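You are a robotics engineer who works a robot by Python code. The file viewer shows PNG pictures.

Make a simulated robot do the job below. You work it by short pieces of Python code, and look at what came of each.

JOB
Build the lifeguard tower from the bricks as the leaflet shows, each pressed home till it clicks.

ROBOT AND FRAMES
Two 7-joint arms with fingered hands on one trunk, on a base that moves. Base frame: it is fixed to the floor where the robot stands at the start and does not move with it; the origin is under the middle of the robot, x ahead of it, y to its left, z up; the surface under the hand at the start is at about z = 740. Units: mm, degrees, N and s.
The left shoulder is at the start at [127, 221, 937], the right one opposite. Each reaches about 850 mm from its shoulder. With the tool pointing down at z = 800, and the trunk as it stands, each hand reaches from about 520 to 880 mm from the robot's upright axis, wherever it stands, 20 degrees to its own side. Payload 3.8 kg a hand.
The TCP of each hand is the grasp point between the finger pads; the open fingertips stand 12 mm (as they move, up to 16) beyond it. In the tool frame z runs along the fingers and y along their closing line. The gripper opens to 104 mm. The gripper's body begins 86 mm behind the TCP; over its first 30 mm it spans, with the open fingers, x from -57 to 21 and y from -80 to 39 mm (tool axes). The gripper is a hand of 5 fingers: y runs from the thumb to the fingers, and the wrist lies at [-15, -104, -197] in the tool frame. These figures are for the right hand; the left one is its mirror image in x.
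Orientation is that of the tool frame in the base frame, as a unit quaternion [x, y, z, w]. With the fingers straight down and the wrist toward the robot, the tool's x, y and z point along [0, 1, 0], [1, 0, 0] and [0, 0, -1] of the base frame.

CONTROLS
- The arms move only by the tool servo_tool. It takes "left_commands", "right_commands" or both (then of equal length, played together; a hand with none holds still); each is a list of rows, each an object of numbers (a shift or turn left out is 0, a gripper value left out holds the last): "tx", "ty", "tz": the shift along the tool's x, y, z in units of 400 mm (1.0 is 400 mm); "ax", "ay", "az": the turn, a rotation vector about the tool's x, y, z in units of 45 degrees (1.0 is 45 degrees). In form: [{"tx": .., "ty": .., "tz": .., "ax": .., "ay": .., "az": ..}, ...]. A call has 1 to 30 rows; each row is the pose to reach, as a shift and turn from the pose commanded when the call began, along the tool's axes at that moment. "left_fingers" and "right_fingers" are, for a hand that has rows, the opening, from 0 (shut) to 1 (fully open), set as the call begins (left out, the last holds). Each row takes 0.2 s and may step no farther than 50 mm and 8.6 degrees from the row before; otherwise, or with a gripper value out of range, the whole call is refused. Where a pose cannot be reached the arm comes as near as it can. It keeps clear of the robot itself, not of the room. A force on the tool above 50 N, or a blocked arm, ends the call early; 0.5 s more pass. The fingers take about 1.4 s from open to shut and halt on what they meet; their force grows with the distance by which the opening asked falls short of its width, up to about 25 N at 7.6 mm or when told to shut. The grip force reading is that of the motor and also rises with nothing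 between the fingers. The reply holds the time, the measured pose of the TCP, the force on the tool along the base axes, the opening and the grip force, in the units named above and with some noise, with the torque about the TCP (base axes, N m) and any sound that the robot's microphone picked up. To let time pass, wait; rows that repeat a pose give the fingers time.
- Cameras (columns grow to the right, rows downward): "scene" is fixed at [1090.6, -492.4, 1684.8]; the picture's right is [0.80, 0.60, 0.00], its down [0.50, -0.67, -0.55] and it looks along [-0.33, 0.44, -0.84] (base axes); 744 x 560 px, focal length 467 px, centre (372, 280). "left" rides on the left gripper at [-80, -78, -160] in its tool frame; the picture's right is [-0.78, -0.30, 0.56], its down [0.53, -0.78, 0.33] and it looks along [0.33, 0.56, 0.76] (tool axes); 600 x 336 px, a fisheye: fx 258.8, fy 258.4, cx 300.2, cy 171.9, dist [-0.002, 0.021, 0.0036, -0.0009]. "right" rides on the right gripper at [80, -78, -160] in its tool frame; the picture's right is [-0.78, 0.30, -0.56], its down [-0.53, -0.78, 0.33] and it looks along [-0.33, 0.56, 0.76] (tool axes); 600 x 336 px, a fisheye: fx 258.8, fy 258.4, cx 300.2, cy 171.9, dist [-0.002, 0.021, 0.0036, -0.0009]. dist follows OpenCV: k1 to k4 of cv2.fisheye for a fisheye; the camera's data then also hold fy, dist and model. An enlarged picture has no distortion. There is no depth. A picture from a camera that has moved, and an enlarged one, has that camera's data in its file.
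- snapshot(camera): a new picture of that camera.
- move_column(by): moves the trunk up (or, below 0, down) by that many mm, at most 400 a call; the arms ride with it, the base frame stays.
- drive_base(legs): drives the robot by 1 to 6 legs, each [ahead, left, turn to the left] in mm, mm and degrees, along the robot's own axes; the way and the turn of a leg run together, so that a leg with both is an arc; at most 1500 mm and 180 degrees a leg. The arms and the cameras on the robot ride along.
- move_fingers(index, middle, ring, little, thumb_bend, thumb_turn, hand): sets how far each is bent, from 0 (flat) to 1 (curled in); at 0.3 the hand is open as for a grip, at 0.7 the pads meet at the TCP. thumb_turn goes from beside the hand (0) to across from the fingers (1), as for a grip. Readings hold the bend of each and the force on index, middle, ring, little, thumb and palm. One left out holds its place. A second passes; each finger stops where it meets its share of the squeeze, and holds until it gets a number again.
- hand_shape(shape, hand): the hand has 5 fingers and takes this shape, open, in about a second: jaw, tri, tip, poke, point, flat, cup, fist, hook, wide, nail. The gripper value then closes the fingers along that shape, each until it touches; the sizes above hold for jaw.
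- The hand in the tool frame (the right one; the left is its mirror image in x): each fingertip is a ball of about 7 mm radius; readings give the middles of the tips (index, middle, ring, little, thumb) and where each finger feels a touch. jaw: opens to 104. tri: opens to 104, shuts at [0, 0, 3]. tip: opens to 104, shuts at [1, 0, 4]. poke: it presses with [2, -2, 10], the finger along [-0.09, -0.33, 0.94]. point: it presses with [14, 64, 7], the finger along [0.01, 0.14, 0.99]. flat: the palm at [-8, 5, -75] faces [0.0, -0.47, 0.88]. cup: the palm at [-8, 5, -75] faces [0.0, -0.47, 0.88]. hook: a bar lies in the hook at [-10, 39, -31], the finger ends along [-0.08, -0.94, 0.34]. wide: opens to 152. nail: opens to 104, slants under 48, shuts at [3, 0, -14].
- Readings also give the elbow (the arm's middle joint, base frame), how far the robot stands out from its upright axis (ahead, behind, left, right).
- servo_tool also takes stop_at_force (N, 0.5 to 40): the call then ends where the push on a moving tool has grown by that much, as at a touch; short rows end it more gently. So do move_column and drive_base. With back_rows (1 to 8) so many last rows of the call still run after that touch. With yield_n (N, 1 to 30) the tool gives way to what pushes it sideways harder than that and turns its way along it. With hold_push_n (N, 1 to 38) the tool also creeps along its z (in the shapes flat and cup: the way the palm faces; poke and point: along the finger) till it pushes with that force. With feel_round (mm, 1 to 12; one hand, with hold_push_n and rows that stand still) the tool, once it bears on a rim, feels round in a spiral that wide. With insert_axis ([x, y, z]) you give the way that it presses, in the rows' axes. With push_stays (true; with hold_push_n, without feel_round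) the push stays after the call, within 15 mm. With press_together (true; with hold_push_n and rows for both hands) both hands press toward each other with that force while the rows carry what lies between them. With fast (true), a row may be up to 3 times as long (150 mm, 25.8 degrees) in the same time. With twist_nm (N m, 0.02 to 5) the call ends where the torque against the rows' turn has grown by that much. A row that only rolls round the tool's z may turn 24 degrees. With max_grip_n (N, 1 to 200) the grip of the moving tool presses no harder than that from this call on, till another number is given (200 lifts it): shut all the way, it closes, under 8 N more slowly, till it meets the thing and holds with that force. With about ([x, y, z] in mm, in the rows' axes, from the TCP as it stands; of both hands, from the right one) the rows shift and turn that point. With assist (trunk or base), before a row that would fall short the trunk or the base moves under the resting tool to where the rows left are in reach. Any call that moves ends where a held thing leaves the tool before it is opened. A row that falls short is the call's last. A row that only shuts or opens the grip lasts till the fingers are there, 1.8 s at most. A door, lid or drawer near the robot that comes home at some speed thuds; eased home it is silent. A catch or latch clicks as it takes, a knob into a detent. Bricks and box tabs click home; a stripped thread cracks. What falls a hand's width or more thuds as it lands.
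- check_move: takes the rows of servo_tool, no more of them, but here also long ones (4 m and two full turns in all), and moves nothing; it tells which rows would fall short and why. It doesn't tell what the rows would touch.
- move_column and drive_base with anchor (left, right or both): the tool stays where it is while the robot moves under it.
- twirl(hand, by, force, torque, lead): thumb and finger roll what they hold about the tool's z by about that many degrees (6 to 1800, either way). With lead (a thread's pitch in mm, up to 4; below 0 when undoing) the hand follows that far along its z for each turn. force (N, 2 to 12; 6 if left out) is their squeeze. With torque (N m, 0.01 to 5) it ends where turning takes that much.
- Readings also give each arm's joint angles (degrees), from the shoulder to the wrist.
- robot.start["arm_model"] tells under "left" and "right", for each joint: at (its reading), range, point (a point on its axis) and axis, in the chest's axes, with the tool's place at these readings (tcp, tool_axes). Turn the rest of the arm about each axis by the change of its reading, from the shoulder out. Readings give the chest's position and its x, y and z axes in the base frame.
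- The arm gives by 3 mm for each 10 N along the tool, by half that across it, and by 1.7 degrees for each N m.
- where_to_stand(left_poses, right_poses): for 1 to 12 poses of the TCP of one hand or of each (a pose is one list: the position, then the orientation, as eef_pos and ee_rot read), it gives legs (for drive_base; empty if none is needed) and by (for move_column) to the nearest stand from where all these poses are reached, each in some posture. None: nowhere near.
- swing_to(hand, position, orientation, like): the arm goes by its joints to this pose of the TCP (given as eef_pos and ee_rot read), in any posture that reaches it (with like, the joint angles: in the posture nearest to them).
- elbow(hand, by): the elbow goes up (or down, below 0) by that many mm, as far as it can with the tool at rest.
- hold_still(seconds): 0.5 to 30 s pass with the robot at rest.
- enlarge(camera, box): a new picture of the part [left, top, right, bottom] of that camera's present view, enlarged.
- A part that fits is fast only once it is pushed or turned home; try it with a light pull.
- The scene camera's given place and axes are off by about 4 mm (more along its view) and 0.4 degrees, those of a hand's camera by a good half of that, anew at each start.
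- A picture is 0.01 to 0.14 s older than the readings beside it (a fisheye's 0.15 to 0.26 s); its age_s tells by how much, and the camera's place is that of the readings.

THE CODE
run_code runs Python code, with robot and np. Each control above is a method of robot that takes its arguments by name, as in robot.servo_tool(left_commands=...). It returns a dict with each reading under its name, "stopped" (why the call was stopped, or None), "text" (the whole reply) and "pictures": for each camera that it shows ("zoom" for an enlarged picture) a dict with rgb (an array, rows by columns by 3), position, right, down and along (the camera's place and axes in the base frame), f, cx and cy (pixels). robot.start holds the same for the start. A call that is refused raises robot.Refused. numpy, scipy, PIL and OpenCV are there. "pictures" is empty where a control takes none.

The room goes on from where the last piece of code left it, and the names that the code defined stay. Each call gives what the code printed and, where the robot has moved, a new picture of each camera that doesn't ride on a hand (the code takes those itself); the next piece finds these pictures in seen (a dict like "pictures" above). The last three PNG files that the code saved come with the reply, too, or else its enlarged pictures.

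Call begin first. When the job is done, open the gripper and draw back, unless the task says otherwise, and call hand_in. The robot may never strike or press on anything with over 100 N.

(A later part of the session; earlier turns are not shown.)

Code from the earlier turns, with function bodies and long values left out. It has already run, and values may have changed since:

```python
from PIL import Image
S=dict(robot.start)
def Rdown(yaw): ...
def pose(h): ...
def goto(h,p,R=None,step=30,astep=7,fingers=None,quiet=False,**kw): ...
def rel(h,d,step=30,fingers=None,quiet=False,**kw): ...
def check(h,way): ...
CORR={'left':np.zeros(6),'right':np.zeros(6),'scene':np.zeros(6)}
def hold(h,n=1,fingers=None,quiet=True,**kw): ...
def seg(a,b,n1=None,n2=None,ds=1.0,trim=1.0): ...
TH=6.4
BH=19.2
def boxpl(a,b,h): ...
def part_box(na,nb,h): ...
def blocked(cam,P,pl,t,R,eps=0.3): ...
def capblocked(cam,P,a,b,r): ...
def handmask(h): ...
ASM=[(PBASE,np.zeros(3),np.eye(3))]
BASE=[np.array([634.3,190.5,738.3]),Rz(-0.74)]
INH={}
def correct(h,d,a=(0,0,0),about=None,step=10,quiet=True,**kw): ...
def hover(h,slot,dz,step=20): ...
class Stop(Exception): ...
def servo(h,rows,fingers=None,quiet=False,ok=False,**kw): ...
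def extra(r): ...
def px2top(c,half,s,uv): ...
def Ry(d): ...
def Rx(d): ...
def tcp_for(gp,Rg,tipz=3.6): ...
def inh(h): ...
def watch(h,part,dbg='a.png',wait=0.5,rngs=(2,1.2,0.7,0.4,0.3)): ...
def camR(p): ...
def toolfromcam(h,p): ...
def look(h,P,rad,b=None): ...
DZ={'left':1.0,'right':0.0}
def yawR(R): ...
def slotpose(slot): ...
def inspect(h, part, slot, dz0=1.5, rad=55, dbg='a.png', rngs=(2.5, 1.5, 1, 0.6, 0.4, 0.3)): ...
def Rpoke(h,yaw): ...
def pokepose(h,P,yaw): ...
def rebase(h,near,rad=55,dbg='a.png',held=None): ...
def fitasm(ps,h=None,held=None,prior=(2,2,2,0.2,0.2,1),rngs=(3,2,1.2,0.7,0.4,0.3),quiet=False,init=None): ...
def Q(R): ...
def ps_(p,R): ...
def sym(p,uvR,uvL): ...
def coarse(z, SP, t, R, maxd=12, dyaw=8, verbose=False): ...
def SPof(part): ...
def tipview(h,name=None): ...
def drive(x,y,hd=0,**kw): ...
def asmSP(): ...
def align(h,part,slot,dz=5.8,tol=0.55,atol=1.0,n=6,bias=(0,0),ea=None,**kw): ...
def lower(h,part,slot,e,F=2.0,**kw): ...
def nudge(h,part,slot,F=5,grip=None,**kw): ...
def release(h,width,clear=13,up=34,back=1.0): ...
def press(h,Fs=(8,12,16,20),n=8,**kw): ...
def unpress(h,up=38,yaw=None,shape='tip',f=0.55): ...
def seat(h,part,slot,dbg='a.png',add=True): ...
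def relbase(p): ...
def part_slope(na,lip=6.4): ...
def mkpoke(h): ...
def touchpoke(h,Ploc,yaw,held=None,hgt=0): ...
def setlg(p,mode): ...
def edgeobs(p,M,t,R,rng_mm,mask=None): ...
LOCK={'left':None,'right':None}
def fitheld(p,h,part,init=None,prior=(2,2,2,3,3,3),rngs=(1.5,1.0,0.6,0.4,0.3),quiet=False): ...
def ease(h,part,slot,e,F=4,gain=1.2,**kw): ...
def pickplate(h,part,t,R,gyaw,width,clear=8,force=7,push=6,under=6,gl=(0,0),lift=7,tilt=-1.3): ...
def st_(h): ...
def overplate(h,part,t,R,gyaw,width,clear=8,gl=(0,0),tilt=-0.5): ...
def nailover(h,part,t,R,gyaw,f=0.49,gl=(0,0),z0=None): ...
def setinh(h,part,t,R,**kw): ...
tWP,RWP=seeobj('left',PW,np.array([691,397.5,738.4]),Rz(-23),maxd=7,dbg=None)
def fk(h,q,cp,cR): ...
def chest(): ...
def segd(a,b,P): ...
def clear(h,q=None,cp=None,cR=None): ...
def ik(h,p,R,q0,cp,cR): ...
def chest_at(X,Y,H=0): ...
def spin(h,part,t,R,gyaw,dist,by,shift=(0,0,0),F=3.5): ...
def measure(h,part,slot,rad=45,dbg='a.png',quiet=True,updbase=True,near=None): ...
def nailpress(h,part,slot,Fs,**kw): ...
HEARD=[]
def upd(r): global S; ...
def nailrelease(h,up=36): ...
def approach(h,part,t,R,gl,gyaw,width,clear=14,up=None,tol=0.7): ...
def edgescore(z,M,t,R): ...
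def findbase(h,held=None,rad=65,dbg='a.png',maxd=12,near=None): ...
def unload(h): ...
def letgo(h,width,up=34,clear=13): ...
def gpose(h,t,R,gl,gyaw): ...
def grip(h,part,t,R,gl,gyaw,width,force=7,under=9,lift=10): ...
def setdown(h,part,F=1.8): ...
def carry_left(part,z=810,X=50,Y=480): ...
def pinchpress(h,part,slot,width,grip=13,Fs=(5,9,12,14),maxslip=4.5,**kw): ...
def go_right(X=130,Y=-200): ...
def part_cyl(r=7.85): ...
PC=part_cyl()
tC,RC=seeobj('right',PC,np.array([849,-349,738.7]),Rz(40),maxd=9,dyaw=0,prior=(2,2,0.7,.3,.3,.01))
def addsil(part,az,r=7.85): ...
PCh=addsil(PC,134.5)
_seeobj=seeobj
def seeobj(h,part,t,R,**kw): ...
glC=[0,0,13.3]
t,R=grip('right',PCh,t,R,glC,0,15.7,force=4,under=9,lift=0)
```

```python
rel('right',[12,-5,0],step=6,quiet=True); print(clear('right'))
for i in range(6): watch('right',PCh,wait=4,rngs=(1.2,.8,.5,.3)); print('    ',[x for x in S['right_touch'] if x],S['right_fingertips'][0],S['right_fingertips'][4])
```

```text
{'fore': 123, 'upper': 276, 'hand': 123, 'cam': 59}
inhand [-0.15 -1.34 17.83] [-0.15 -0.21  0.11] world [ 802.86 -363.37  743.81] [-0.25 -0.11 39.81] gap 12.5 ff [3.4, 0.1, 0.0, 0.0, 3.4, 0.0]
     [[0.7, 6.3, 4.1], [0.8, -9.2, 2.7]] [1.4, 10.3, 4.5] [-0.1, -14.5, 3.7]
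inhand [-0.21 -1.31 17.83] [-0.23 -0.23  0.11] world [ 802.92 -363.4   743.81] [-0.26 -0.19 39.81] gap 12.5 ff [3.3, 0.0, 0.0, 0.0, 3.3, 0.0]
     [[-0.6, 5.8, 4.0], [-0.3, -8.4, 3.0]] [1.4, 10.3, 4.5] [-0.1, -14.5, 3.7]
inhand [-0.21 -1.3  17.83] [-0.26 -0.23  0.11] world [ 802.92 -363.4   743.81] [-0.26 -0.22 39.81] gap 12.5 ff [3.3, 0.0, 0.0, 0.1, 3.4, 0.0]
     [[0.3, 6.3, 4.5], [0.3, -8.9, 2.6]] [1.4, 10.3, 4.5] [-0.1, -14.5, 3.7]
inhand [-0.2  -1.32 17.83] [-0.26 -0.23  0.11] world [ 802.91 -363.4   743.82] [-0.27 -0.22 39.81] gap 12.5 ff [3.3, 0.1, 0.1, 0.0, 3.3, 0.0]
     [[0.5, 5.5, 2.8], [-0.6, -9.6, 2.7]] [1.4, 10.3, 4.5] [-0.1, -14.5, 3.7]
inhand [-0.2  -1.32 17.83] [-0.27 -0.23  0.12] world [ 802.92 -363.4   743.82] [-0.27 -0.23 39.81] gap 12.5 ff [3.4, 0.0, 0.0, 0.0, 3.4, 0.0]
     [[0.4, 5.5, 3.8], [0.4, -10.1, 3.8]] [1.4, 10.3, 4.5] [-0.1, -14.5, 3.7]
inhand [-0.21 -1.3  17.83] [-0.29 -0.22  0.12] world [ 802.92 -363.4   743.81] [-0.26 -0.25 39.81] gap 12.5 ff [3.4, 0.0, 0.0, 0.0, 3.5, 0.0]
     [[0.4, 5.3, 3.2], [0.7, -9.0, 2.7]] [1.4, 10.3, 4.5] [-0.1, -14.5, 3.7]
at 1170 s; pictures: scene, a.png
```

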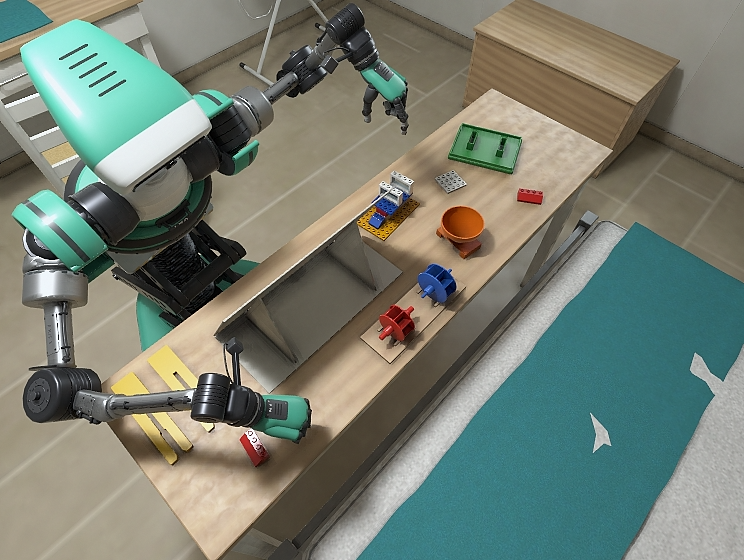

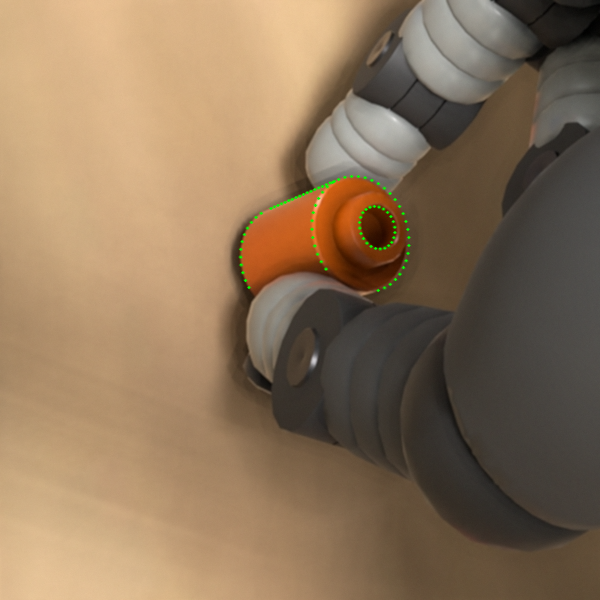

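```python
rel('right',[0,-35,28],step=6,quiet=True); print(clear('right'))
goto('right',[790,-500,792],Rdown(30),step=12,astep=4,quiet=True)
carry_left(PCh,z=795)
slotC=(np.array([-24,-24,2*TH+2*BH]),np.eye(3))
goto('right',[535,172,835],Rdown(0),step=10,quiet=True)
findbase('right',PCh,near=BASE[0]+[-10,0,30],rad=65,dbg='b.png')
hover('right',slotC,22,step=8)
kwC=dict(near=np.array([-20,0,42.]),rad=35)
e,a,c=measure('right',PCh,slotC,quiet=False,**kwC)
```

```text
{'fore': 146, 'upper': 288, 'hand': 146, 'cam': 62}
base [-8.1, -130.1, 0.3] [] None
[ 477.  -455.1  795. ] {'fore': 291, 'upper': 459, 'hand': 191, 'cam': 221}
base [53.5, 504.7, -0.0] [] None
[537.3 177.2 794.9] {'fore': 258, 'upper': 472, 'hand': 141, 'cam': 266}
inhand [-0.4  -1.39 17.83] [0.32 0.06 0.13] world [536.96 176.13 777.68] [-0.09  0.42 -0.09] gap 12.5 ff [3.2, 0.1, 0.0, 0.0, 3.3, 0.0]
  findbase [0.76 0.38 0.38 0.44 0.44] [621.01 198.9  739.07] -0.58 moved [-1.13  0.41]
right pos [599.2 177.5 830.6] yaw -0.65 tilt [-0.   -0.49] F [-0.9, 0.1, -0.1] M [0.03, -0.05, -0.01] gap 12.5 grip 3.9 []
  fit [597.03 175.41 812.52] [ 0.24 -0.09 -0.59] n 92 inl 0.68
  fit [620.1  197.92 738.82] [ 0.09 -0.11 -0.65] n 1394 inl 0.80
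offset [ 1.3   1.3  22.59] angles [0.16 0.02 0.07] base [620.1  197.92 738.82] -0.65 inhand [-0.38 -1.37 17.84]
at 1189 s; pictures: scene, b.png, a.png
```

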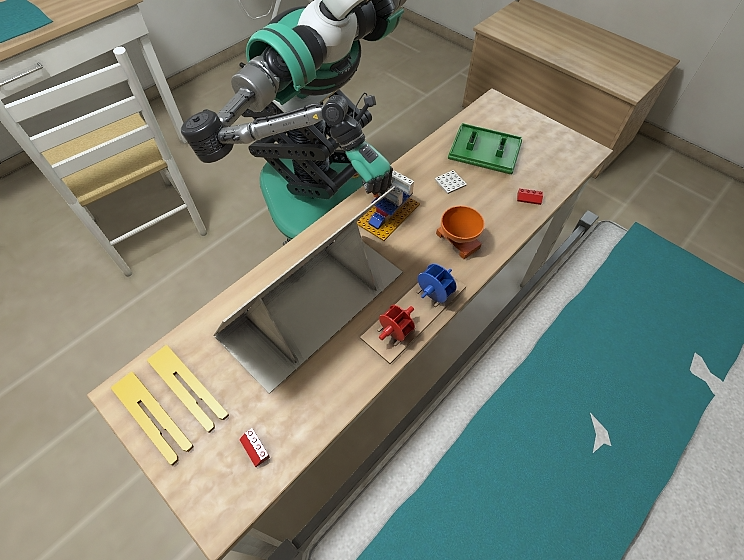

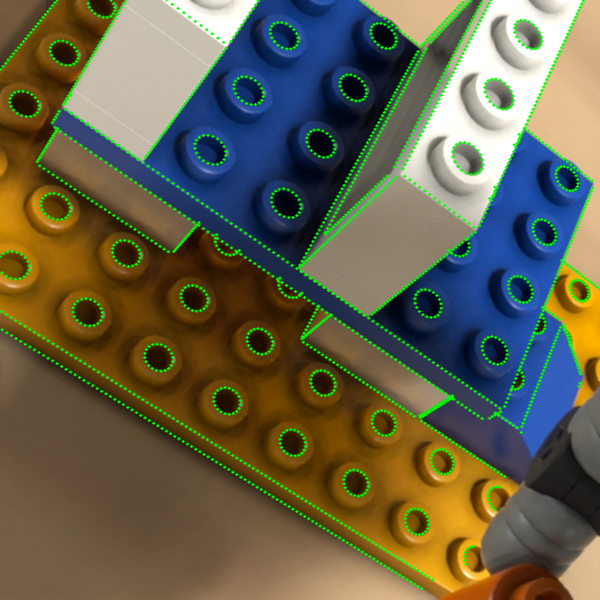

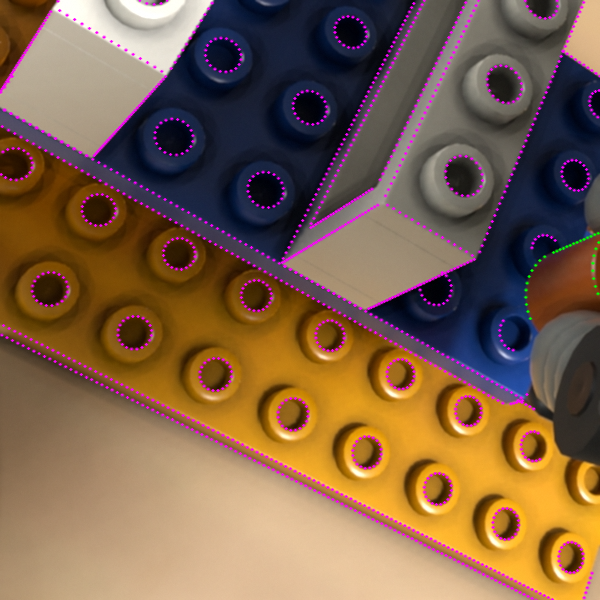

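```python
kwC=dict(near=np.array([-20,-12,48.]),rad=32)
correct('right',[-e[0],-e[1],9-e[2]],step=4)
e,a,c=align('right',PCh,slotC,tol=0.45,atol=2.5,**kwC)
e,a,c=lower('right',PCh,slotC,e,F=1.5,**kwC); print(st_('right'))
```

```text
offset [-0.27  0.    9.17] angles [ 0.23 -0.02  0.06] base [621.49 198.36 738.25] -0.59 inhand [-0.42 -1.34 17.83]
offset [-0.8   0.08  6.01] angles [ 0.19 -0.04  0.04] base [620.71 199.42 737.82] -0.69 inhand [-0.39 -1.34 17.83]
offset [-0.48  0.17  5.79] angles [ 0.21 -0.07  0.04] base [620.86 199.78 737.9 ] -0.71 inhand [-0.36 -1.33 17.83]
offset [0.04 0.12 5.97] angles [ 0.28 -0.04  0.05] base [621.65 199.41 739.63] -0.61 inhand [-0.37 -1.34 17.83]
right pos [598.9 175.7 810.8] yaw -0.65 tilt [-0.   -0.49] F [0.0, -0.6, -0.9] M [-0.03, -0.01, 0.02] gap 12.4 grip 3.7 ["stopped in row 7 (right hand): the force on the tool changed by as much as was asked; the commanded pose now lies on the row's line, as far along as the tool got"]
offset [ 0.41 -0.47  2.93] angles [-0.72 -0.06 -0.02] base [621.2  199.18 738.89] -0.51 inhand [-0.57 -1.38 17.83]
[np.float64(598.4474990152596), np.float64(175.51982860756516), np.float64(810.8111104998122)] ff [3.2, 3.4] touch [[0.2, 5.9, 4.2], [0.4, -9.4, 2.4]] tips [1.4, 10.3, 4.5] [-0.1, -14.5, 3.7]
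at 1196 s; pictures: scene, a.png
```

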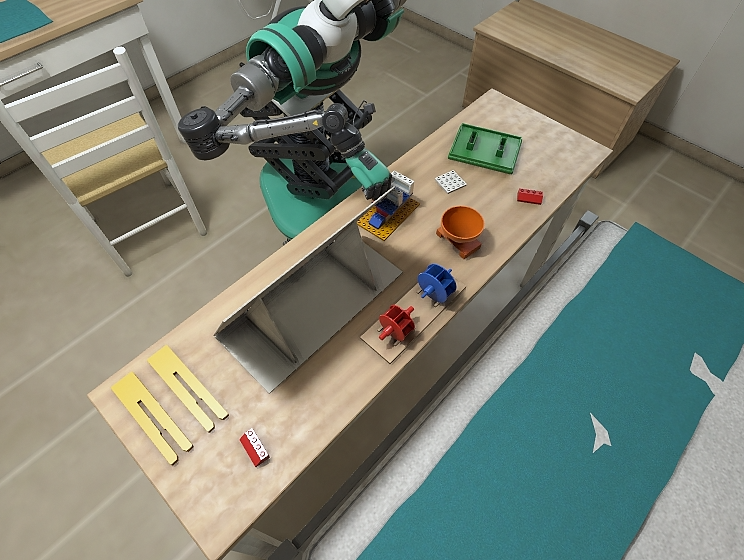

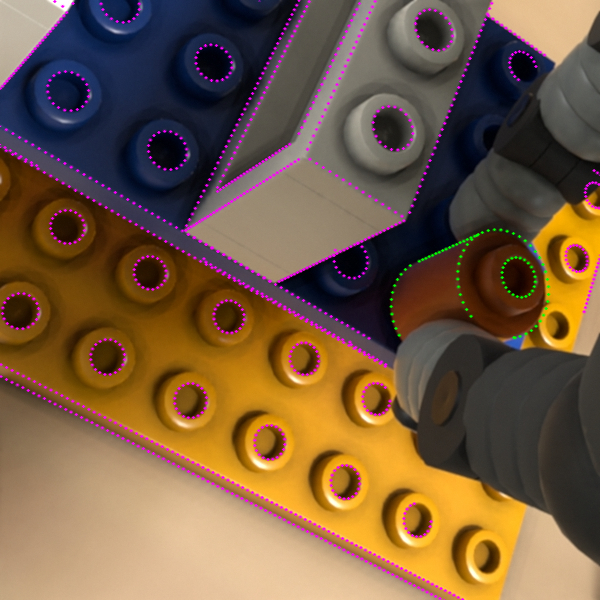

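```python
ok=pinchpress('right',PCh,slotC,15.7,grip=6.5,Fs=(2,3.5,5,7),**kwC); print(ok,HEARD[-3:],st_('right'))
```

```text
F 2 [0.2, 0.3, 0.6] [6.1, 5.5]
offset [ 1.02 -0.95  1.15] angles [-0.06  1.13  0.2 ] base [621.69 199.01 738.07] -0.60 inhand [-0.86 -0.76 18.47]
  F 3.5 [-0.1, -1.0, 2.6] [5.9, 6.5]
offset [ 1.22 -1.19 -0.2 ] angles [-0.8   1.77  0.63] base [621.2 199.2 737.9] -0.58 inhand [-1.48 -0.76 18.65]
  F 5 [0.1, -0.3, 4.5] [7.3, 6.6]
offset [ 1.35 -1.32 -1.9 ] angles [-2.5   1.95  1.25] base [621.08 200.15 739.15] -0.55 inhand [-2.   -0.66 18.88]
False [(1013.2, 'heard: click'), (1101.1, 'heard: click')] [np.float64(598.592463748463), np.float64(176.95698960535606), np.float64(807.2629293261173)] ff [7.3, 6.7] touch [[0.8, 8.0, 5.4], [-0.2, -8.7, 2.7]] tips [1.4, 10.3, 4.5] [-0.2, -14.8, 3.6]
at 1204 s; pictures: scene, a.png
```

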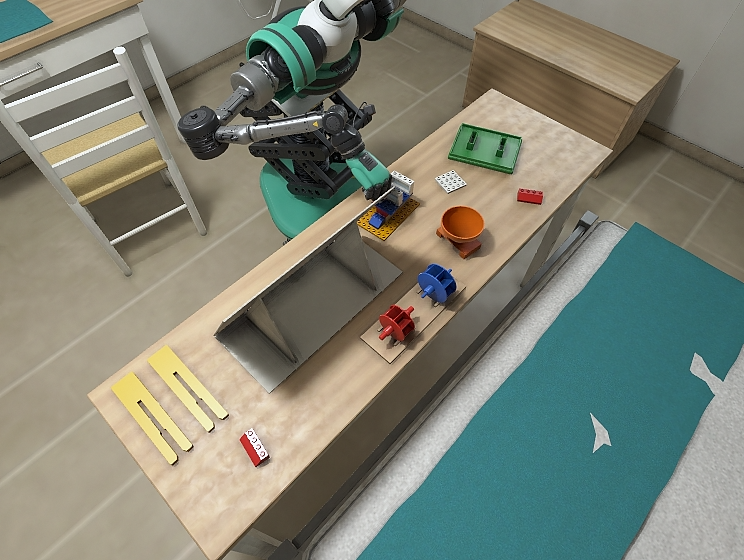

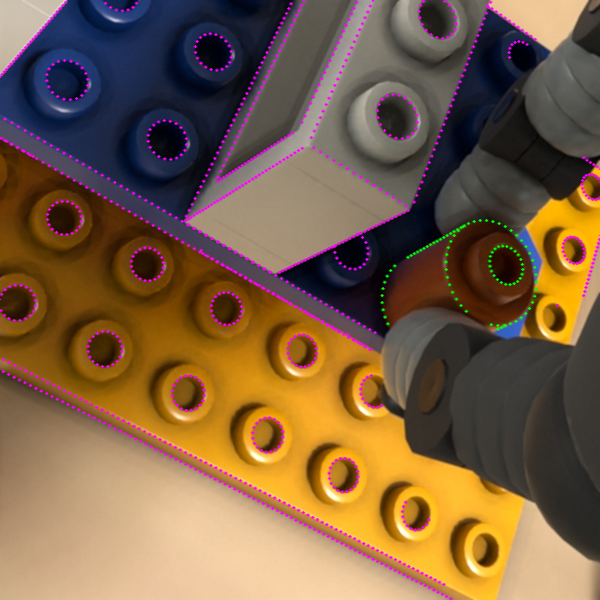

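```python
h='right'
ts,Rs=slotpose(slotC); z=look(h,ts+[0,0,8],28); Image.fromarray(z['rgb']).save('a.png')
print(ts, pose(h)[0], S['right_contact_force'], HEARD)
```

```text
[596.79 176.28 790.28] [598.59 176.96 807.26] [-0.2, -0.9, 4.6] [(1013.2, 'heard: click'), (1101.1, 'heard: click')]
at 1204 s; pictures: a.png
```

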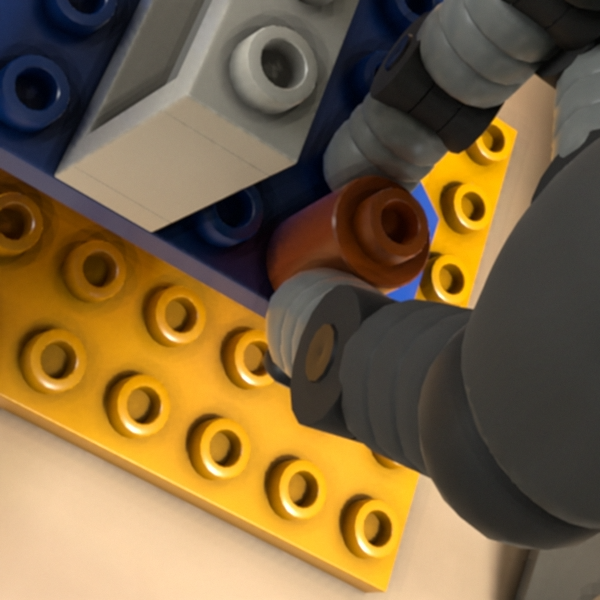

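```python
for F in (6,7.5,9):
    r=hold(h,8,hold_push_n=F,yield_n=1.0); print(F,S['right_contact_force'],np.round(pose(h)[0],2),S['right_finger forces'])
    if 'click' in r['text']: break
print(r['text'])
z=look(h,ts+[0,0,8],28); Image.fromarray(z['rgb']).save('a.png')
```

```text
6 [-0.6, -0.3, 6.2] [598.7 175.  807. ] [9.0, 0.0, 0.0, 0.1, 6.8, 0.0]
7.5 [0.0, -0.2, 7.8] [598.6 175.  806.9] [10.6, 0.0, 0.1, 0.0, 6.6, 0.0]
9 [0.7, 0.0, 9.1] [598.6 175.  806.7] [12.1, 0.0, 0.0, 0.0, 6.6, 0.0]
t: 1209.2
left_eef_pos: [499.0, 939.1, 978.4]
left_ee_rot: [0.641, 0.768, 0.003, 0.002]
left_contact_force: [0.0, 0.2, 0.0]
left_mean force: [0.08, 0.38, 0.09]
left_moment: [-0.03, 0.01, 0.0]
left_finger_gap: 76.2
left_grip_force: 0.1
left_shape: tip
left_bend: [0.4, 0.93, 0.95, 0.96, 0.4, 0.99]
left_finger forces: [0.0, 0.0, 0.0, 0.0, 0.0, 0.1]
left_fingertips: [[0.4, 44.9, 4.0], [8.6, -4.2, -46.9], [25.8, -6.1, -55.5], [36.0, -8.3, -61.7], [0.7, -47.5, 3.1]]
left_joint angles: [146.3, 96.8, -75.9, 116.3, 88.6, -100.7, 27.4]
left_elbow: [170.8, 1019.4, 947.1]
right_eef_pos: [598.6, 175.0, 806.7]
right_ee_rot: [0.711, 0.703, 0.005, 0.006]
right_contact_force: [0.7, 0.0, 9.1]
right_mean force: [0.19, -0.68, 8.4]
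right_moment: [0.02, -0.08, -0.01]
right_finger_gap: 12.8
right_grip_force: 6.4
right_shape: tip
right_bend: [0.67, 1.0, 1.0, 1.0, 0.64, 1.0]
right_finger forces: [12.1, 0.0, 0.0, 0.0, 6.6, 0.0]
right_fingertips: [[1.4, 10.3, 4.5], [-9.3, -3.3, -58.0], [-25.0, -4.6, -64.5], [-37.2, -5.9, -70.3], [-0.2, -14.8, 3.6]]
right_touch: [[0.6, 8.8, 7.1], -, -, -, [0.2, -8.4, 2.9]]
right_joint angles: [66.8, 86.8, -31.4, 124.8, 71.3, -70.7, 39.4]
right_elbow: [218.0, -9.2, 938.9]
right joints allow a turn about the tool's z of: [60.0, -200.0]
trunk travel left (down, up): [-55.0, 401.0]
robot x, y, heading: [53.5, 504.5, -0.0]
stands out: [587.0, 372.0, 577.0, 580.0]
chest position: [142.1, 503.9, 959.2]
chest axes: [[0.9148, -0.0044, -0.404], [0.0046, 1.0, -0.0005], [0.404, -0.0015, 0.9148]]
at 1209 s; pictures: scene, a.png
```

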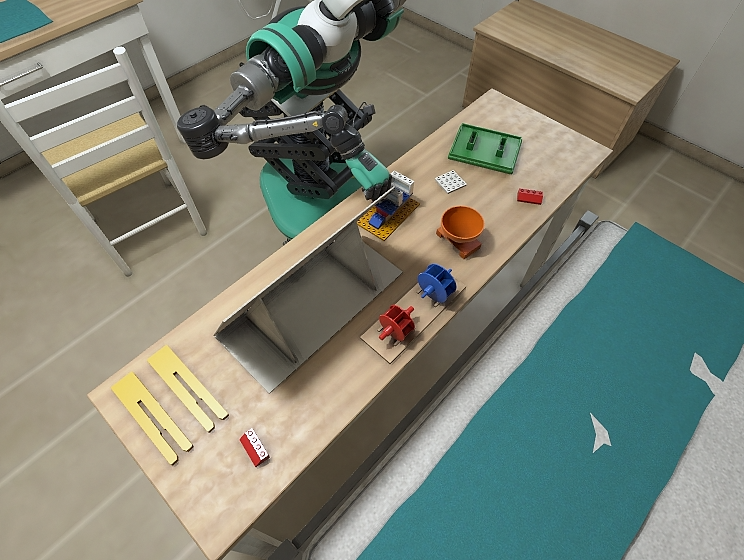

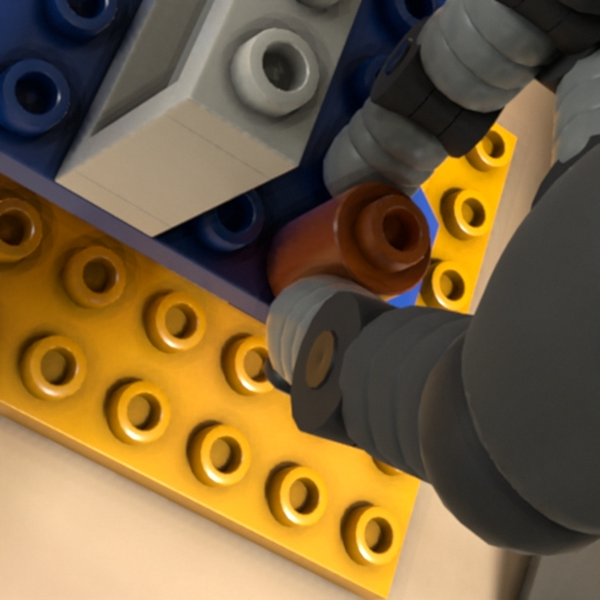

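```python
letgo('right',15.7,up=14)
seat('right',PCh,slotC,add=False); print(HEARD)
```

```text
offset [ 0.61 -0.6  -0.81] angles [-2.34  0.7  -0.03] base [621.7  198.97 738.9 ] -0.45
seat height 0.02
[(1013.2, 'heard: click'), (1101.1, 'heard: click')]
at 1216 s; pictures: scene, a.png
```

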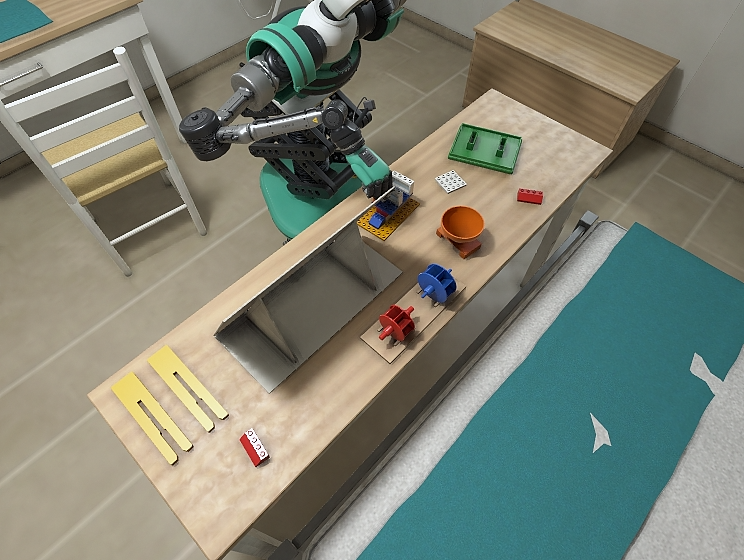

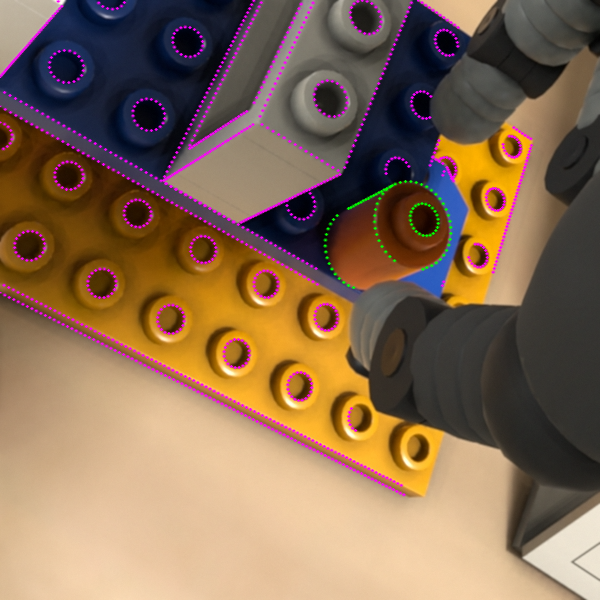

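```python
rel(h,[0,0,36],step=8,quiet=True)
ASM.append((PCh,*slotC))
mkpoke(h); print(pose(h)[0], S['right_fingertips'])
P=BASE[0]+BASE[1]@np.array([-24,-24,51.2+19.2+3.8]); print(pokepose(h,P,0), clear(h))
```

```text
poke off [  3.9 -10.3  -1.2] [15.3, 7.1, -39.4]
[598.9 175.5 856.8] [[1.8, -0.1, 3.4], [-8.9, -3.9, -47.0], [-24.6, -6.7, -55.1], [-36.4, -9.3, -62.4], [6.3, -2.7, -41.0]]
(array([594.26, 172.75, 823.56]), array([[-0.02,  0.94,  0.33],
       [ 1.  , -0.02,  0.09],
       [ 0.09,  0.33, -0.94]])) {'fore': 238, 'upper': 372, 'hand': 125, 'cam': 253}
at 1225 s; pictures: scene
```

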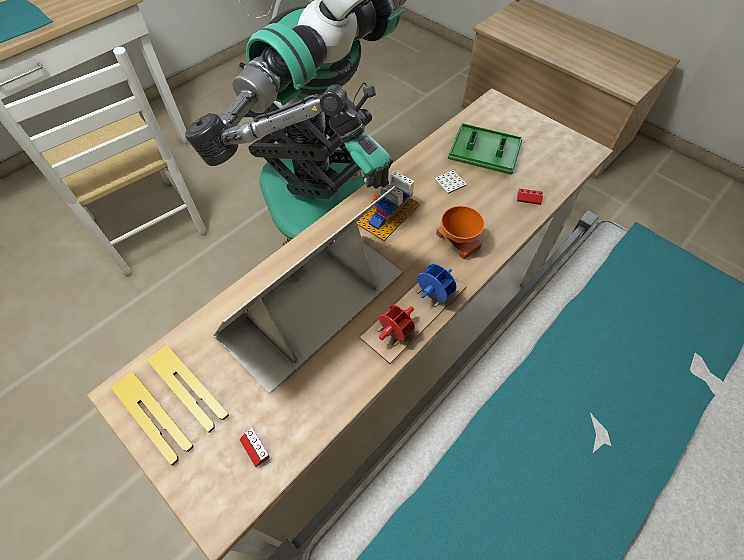

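```python
def snap(c):
    r=robot.snapshot(camera=c)
    for ln in r.get('text','').split('\n'):
        if 'heard' in ln: HEARD.append((r.get('t'),ln)); print('   >>>',r.get('t'),ln)
    return r['pictures'][c]
touchpoke(h,[-24,-24,51.2+19.2+3.8],0)
print(clear(h))
ok=press(h,(4,7,10),yield_n=1.0); print(ok,HEARD[-2:])
z=look(h,ts+[0,0,12],32); Image.fromarray(z['rgb']).save('a.png')
```

```text
base [621.59 199.88 738.45] -0.60
right pos [595.  174.6 823.6] yaw -1.11 tilt [  5.11 -19.52] F [0.2, 0.7, 1.3] M [0.03, -0.02, 0.02] gap 0.1 grip 0.0 ["stopped in row 9 (right hand): the force on the tool changed by as much as was asked; the commanded pose now lies on the row's line, as far along as the tool got"]
  touch at [0.95 0.88 0.51] [[0.2, 0.3, 8.4], None, None, None, None] [1.8, -0.1, 3.4]
{'fore': 245, 'upper': 477, 'hand': 121, 'cam': 251}
   >>> 1232.0 heard: click
right pos [594.5 174.4 823.5] yaw -1.10 tilt [  5.03 -19.6 ] F [-0.6, -0.3, 4.9] M [-0.01, -0.03, -0.01] gap 0.1 grip 0.1 ['heard: click']
  F 4 [-0.6, -0.3, 4.9] pos [594.5, 174.4, 823.5] [2.8, 0.2, 3.6] ['heard: click']
True [(1101.1, 'heard: click'), (1232.0, 'heard: click')]
at 1232 s; pictures: scene, a.png
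```

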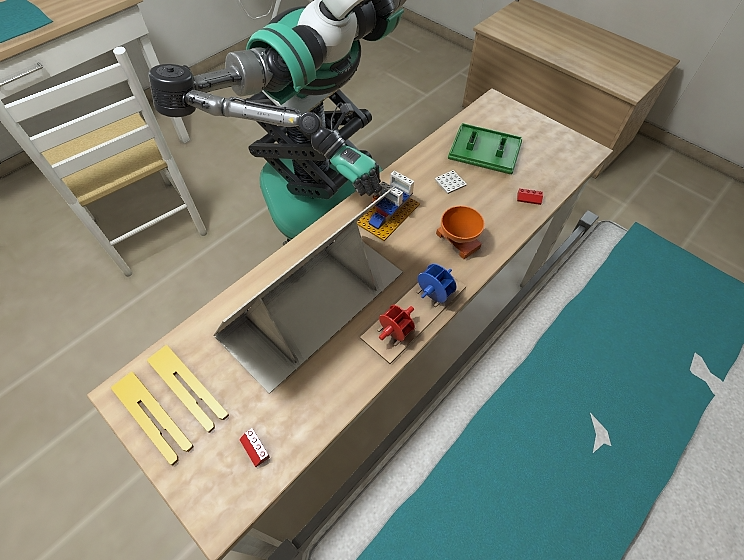

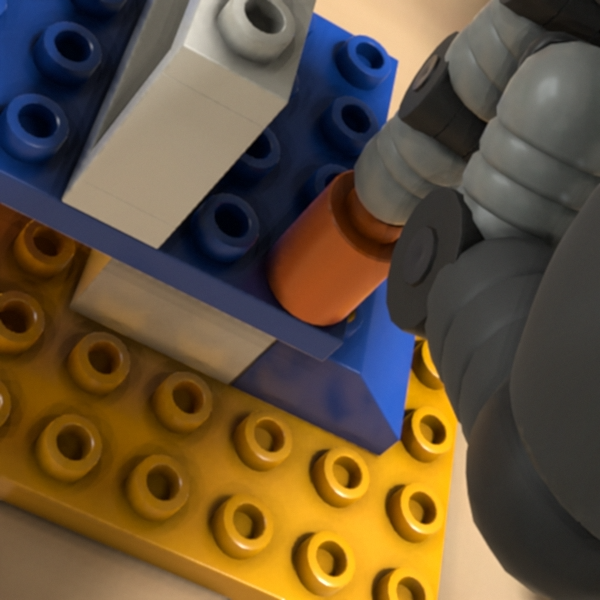

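```python
rel(h,[0,0,8],step=2,quiet=True); rel(h,[0,0,14],step=7,quiet=True)
rel(h,[32,0,0],step=8,quiet=True)
P=BASE[0]+BASE[1]@np.array([8,-24,55.0]); p,Rp=pokepose(h,P,0)
goto(h,p+[0,0,24],Rp,step=4,stop_at_force=2,quiet=True)
z=look(h,P+[0,0,20],50); Image.fromarray(z['rgb']).save('a.png'); print(pose(h)[0]-p,S['right_fingertips'],clear(h))
```

```text
[-0.45  2.25 23.86] [[1.6, -0.2, 3.2], [-8.9, -3.9, -47.0], [-24.6, -6.7, -55.1], [-36.4, -9.3, -62.4], [6.3, -2.7, -41.0]] {'fore': 221, 'upper': 460, 'hand': 102, 'cam': 234}
at 1237 s; pictures: scene, a.png
```

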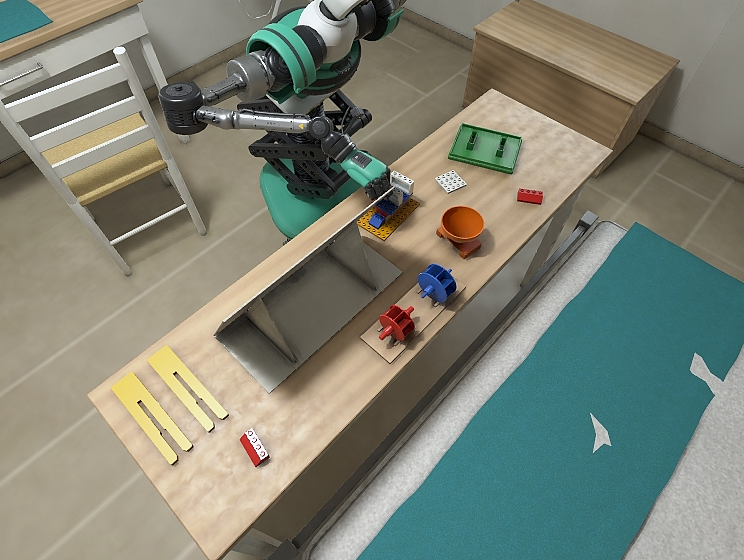

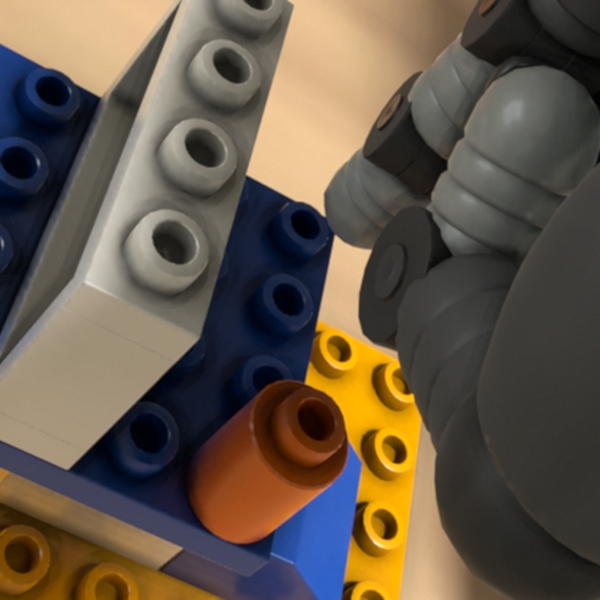

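```python
goto(h,p+[0,0,6],Rp,step=2,stop_at_force=2,quiet=True); print(pose(h)[0]-p)
correct(h,np.r_[(p-pose(h)[0])[:2],0]*0.8,np.zeros(3),about=pose(h)[0],step=2); print(pose(h)[0]-p)
r=rel(h,[0,0,-10],step=1,stop_at_force=2.0,quiet=True); print('  touch at',pose(h)[0]-p,S.get(h+'_touch'),S[h+'_fingertips'][0])
if r['stopped'] and abs((pose(h)[0]-p)[2])<2:
    ok=press(h,(6,11,16,20),yield_n=1.0); print(ok,HEARD[-2:])
z=look(h,P+[0,0,10],50); Image.fromarray(z['rgb']).save('a.png')
```

```text
[-0.59 -0.41  6.05]
[-0.59 -0.41  6.15]
right pos [626.6 172.8 804.1] yaw -0.99 tilt [  4.96 -19.34] F [0.3, 0.5, -0.2] M [-0.01, 0.01, 0.0] gap 0.1 grip 0.1 ["stopped in row 8 (right hand): the force on the tool changed by as much as was asked; the commanded pose now lies on the row's line, as far along as the tool got"]
  touch at [ 0.51 -0.61  0.15] [[2.0, -2.0, 8.7], None, None, None, [1.1, -22.4, -19.1]] [1.6, -0.2, 3.2]
  F 6 [1.3, -0.8, 5.5] pos [625.9, 173.2, 804.5] [1.1, 1.9, 3.7] []
  F 11 [0.6, -0.5, 11.6] pos [626.1, 173.5, 804.6] [1.1, 1.9, 3.7] []
  F 16 [1.6, -0.3, 15.6] pos [626.3, 173.0, 803.5] [3.1, 0.3, 3.8] []
  F 20 [2.4, 2.3, 20.3] pos [631.0, 173.2, 805.0] [3.8, -8.5, -0.9] []
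False [(1101.1, 'heard: click'), (1232.0, 'heard: click')]
at 1249 s; pictures: scene, a.png
```

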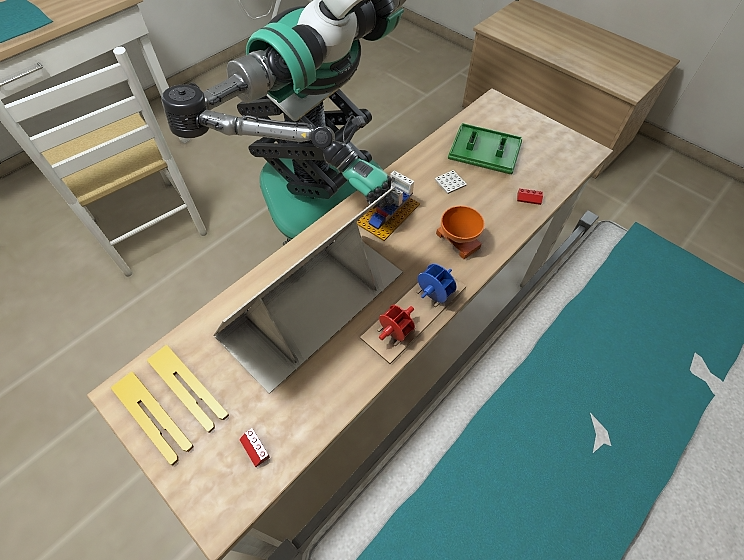

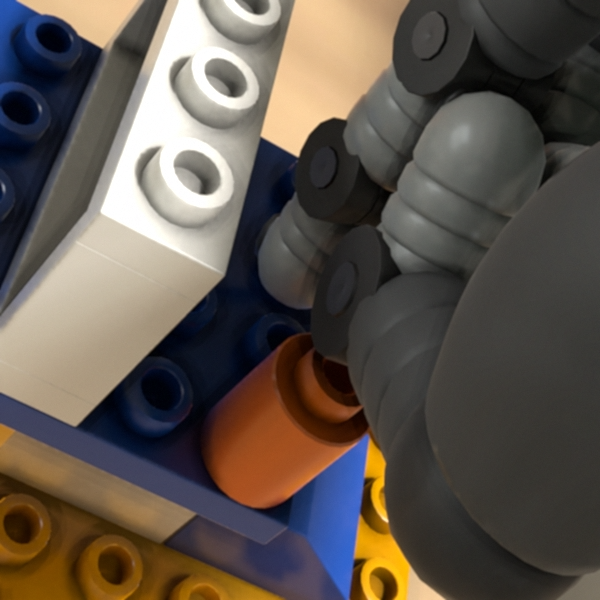

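```python
print(S['right_finger forces'],S.get('right_touch'))
rel(h,[0,0,10],step=2,quiet=True); rel(h,[0,0,40],step=8,quiet=True)
print(S['right_fingertips'],HEARD[-2:])
findbase(h,dbg='b.png')
ts,Rs=slotpose(slotC); z=look(h,ts+[8,0,5],40); Image.fromarray(z['rgb']).save('a.png')
```

```text
[16.1, 0.0, 0.1, 0.0, 4.0, 0.0] [[-0.1, -7.2, 6.8], None, None, None, [1.0, -24.8, -20.0]]
[[2.6, -0.5, 2.0], [-8.9, -3.9, -47.0], [-24.6, -6.7, -55.1], [-36.4, -9.3, -62.4], [6.0, -3.2, -40.7]] [(1101.1, 'heard: click'), (1232.0, 'heard: click')]
  findbase [0.73 0.33 0.32 0.42 0.5 ] [626.35 197.55 739.67] 1.21 moved [ 4.76 -2.33]
at 1253 s; pictures: scene, b.png, a.png
```

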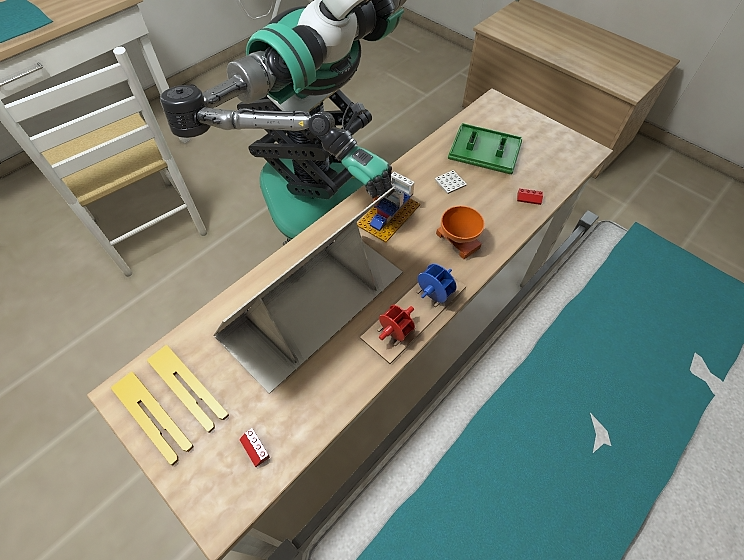

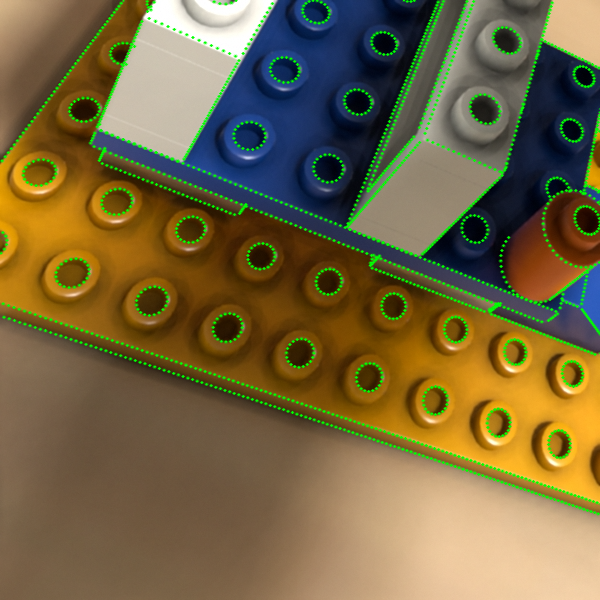

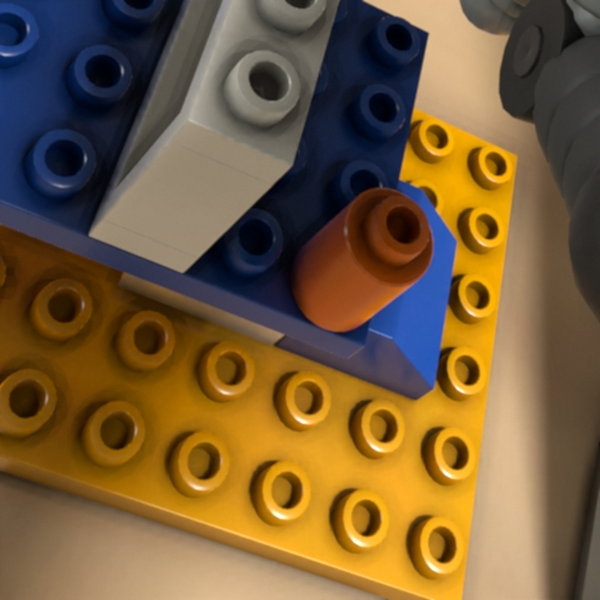

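```python
rel(h,[0,0,30],step=10,quiet=True)
goto(h,pose(h)[0],Rdown(0),astep=5,quiet=True); upd(robot.hand_shape(shape='tip',hand=h)); hold(h,2,0.6)
print(pose('right')[0],pose('left')[0],tWP,DZ,CORR)
```

```text
[630.7 171.6 871.1] [501.  939.6 978.2] [691.1  397.6  737.76] {'left': 1.0, 'right': 0.7} {'left': array([ 1.5 , -0.29, -0.98,  0.04,  0.21, -0.07]), 'right': array([-3.4 ,  3.25, -3.9 ,  0.  ,  0.  ,  0.  ]), 'scene': array([0., 0., 0., 0., 0., 0.])}
at 1258 s; pictures: scene
```

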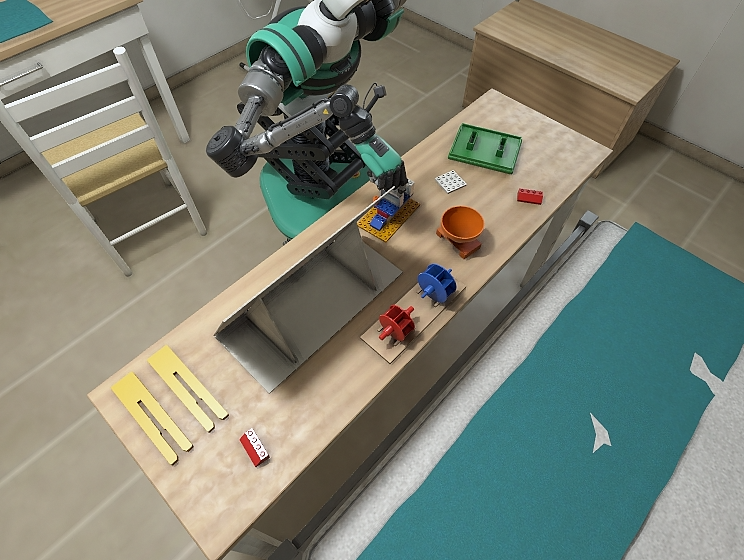

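```python
go_right(30,60)
h='left'
goto(h,[620,440,930],Rdown(-10),quiet=True)
print(pose(h)[0],S['left_joint angles'])
print(check(h,[(np.array([691,397.6,800]),Rdown(-22.8)),(np.array([691,397.6,745]),Rdown(-22.8))]))
```

```text
base [27.7, 60.1, -1.2] [] None
[ 437.3 -368.1  980.4] {'fore': 384, 'upper': 446, 'hand': 260, 'cam': 343} {'fore': 560, 'upper': 498, 'hand': 491, 'cam': 458}
[620.2 440.5 928.4] [133.2, 78.9, -81.2, 97.5, 90.6, -80.4, 10.9]
every row is in reach
left fingertips at the last pose, as now bent (base frame): [[732.0, 379.0, 742.0], [691.0, 406.0, 793.0], [694.0, 422.0, 802.0], [698.0, 433.0, 808.0], [648.0, 415.0, 743.0]]
None
at 1266 s; pictures: scene
```

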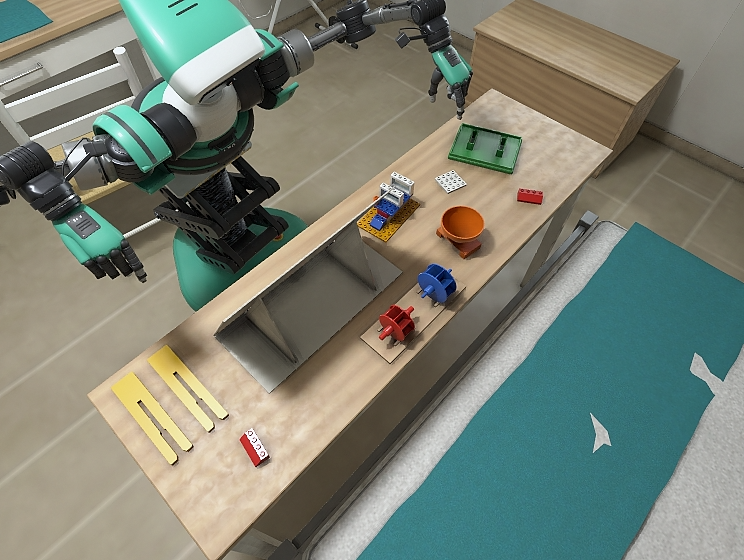

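```python
import os,glob
print(os.getcwd(),[(f,Image.open(f).size) for f in glob.glob('*.png')])
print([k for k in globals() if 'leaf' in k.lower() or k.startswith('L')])
b=snap('right'); Image.fromarray(b['rgb']).save('a.png')
```

```text
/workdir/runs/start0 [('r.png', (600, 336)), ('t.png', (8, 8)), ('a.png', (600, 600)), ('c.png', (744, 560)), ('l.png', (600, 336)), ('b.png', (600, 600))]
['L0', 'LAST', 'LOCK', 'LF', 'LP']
at 1266 s; pictures: a.png
```

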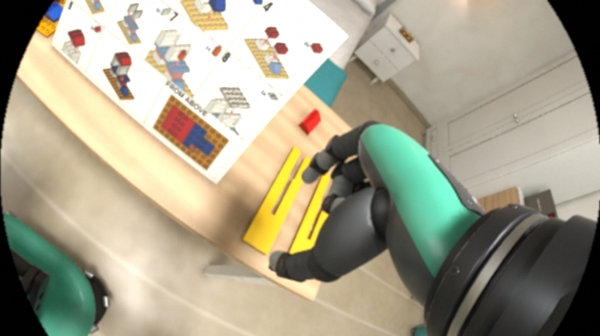

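```python
import cv2
LFc=np.array([(572,95,739),(527,-327,739),(674,-345,1004),(720,75,1003)],float)
def leafpt(u,v): # u left->right 0..1, v bottom->top
    return (1-v)*((1-u)*LFc[0]+u*LFc[1])+v*((1-u)*LFc[3]+u*LFc[2])
def leafview(u0,u1,v0,v1,name,W=900):
    c=leafpt((u0+u1)/2,(v0+v1)/2); rad=0.5*np.linalg.norm(leafpt(u0,v0)-leafpt(u1,v1))
    z=look('right',c,rad)
    H=int(W*(v1-v0)*303/((u1-u0)*424))
    U,V=np.meshgrid(np.linspace(u0,u1,W),np.linspace(v1,v0,H))
    P=(1-V[...,None])*((1-U[...,None])*LFc[0]+U[...,None]*LFc[1])+V[...,None]*((1-U[...,None])*LFc[3]+U[...,None]*LFc[2])
    d=P-z['position']; w=d@z['along']; x=z['cx']+z['f']*(d@z['right'])/w; y=z['cy']+z['f']*(d@z['down'])/w
    Image.fromarray(cv2.remap(z['rgb'],x.astype('f4'),y.astype('f4'),cv2.INTER_CUBIC)).save(name)
leafview(0,0.52,0,0.4,'a.png'); leafview(0.48,1,0,0.4,'b.png'); leafview(0.48,1,0.3,0.7,'c.png')
```

```text
at 1266 s; pictures: a.png, b.png, c.png
```

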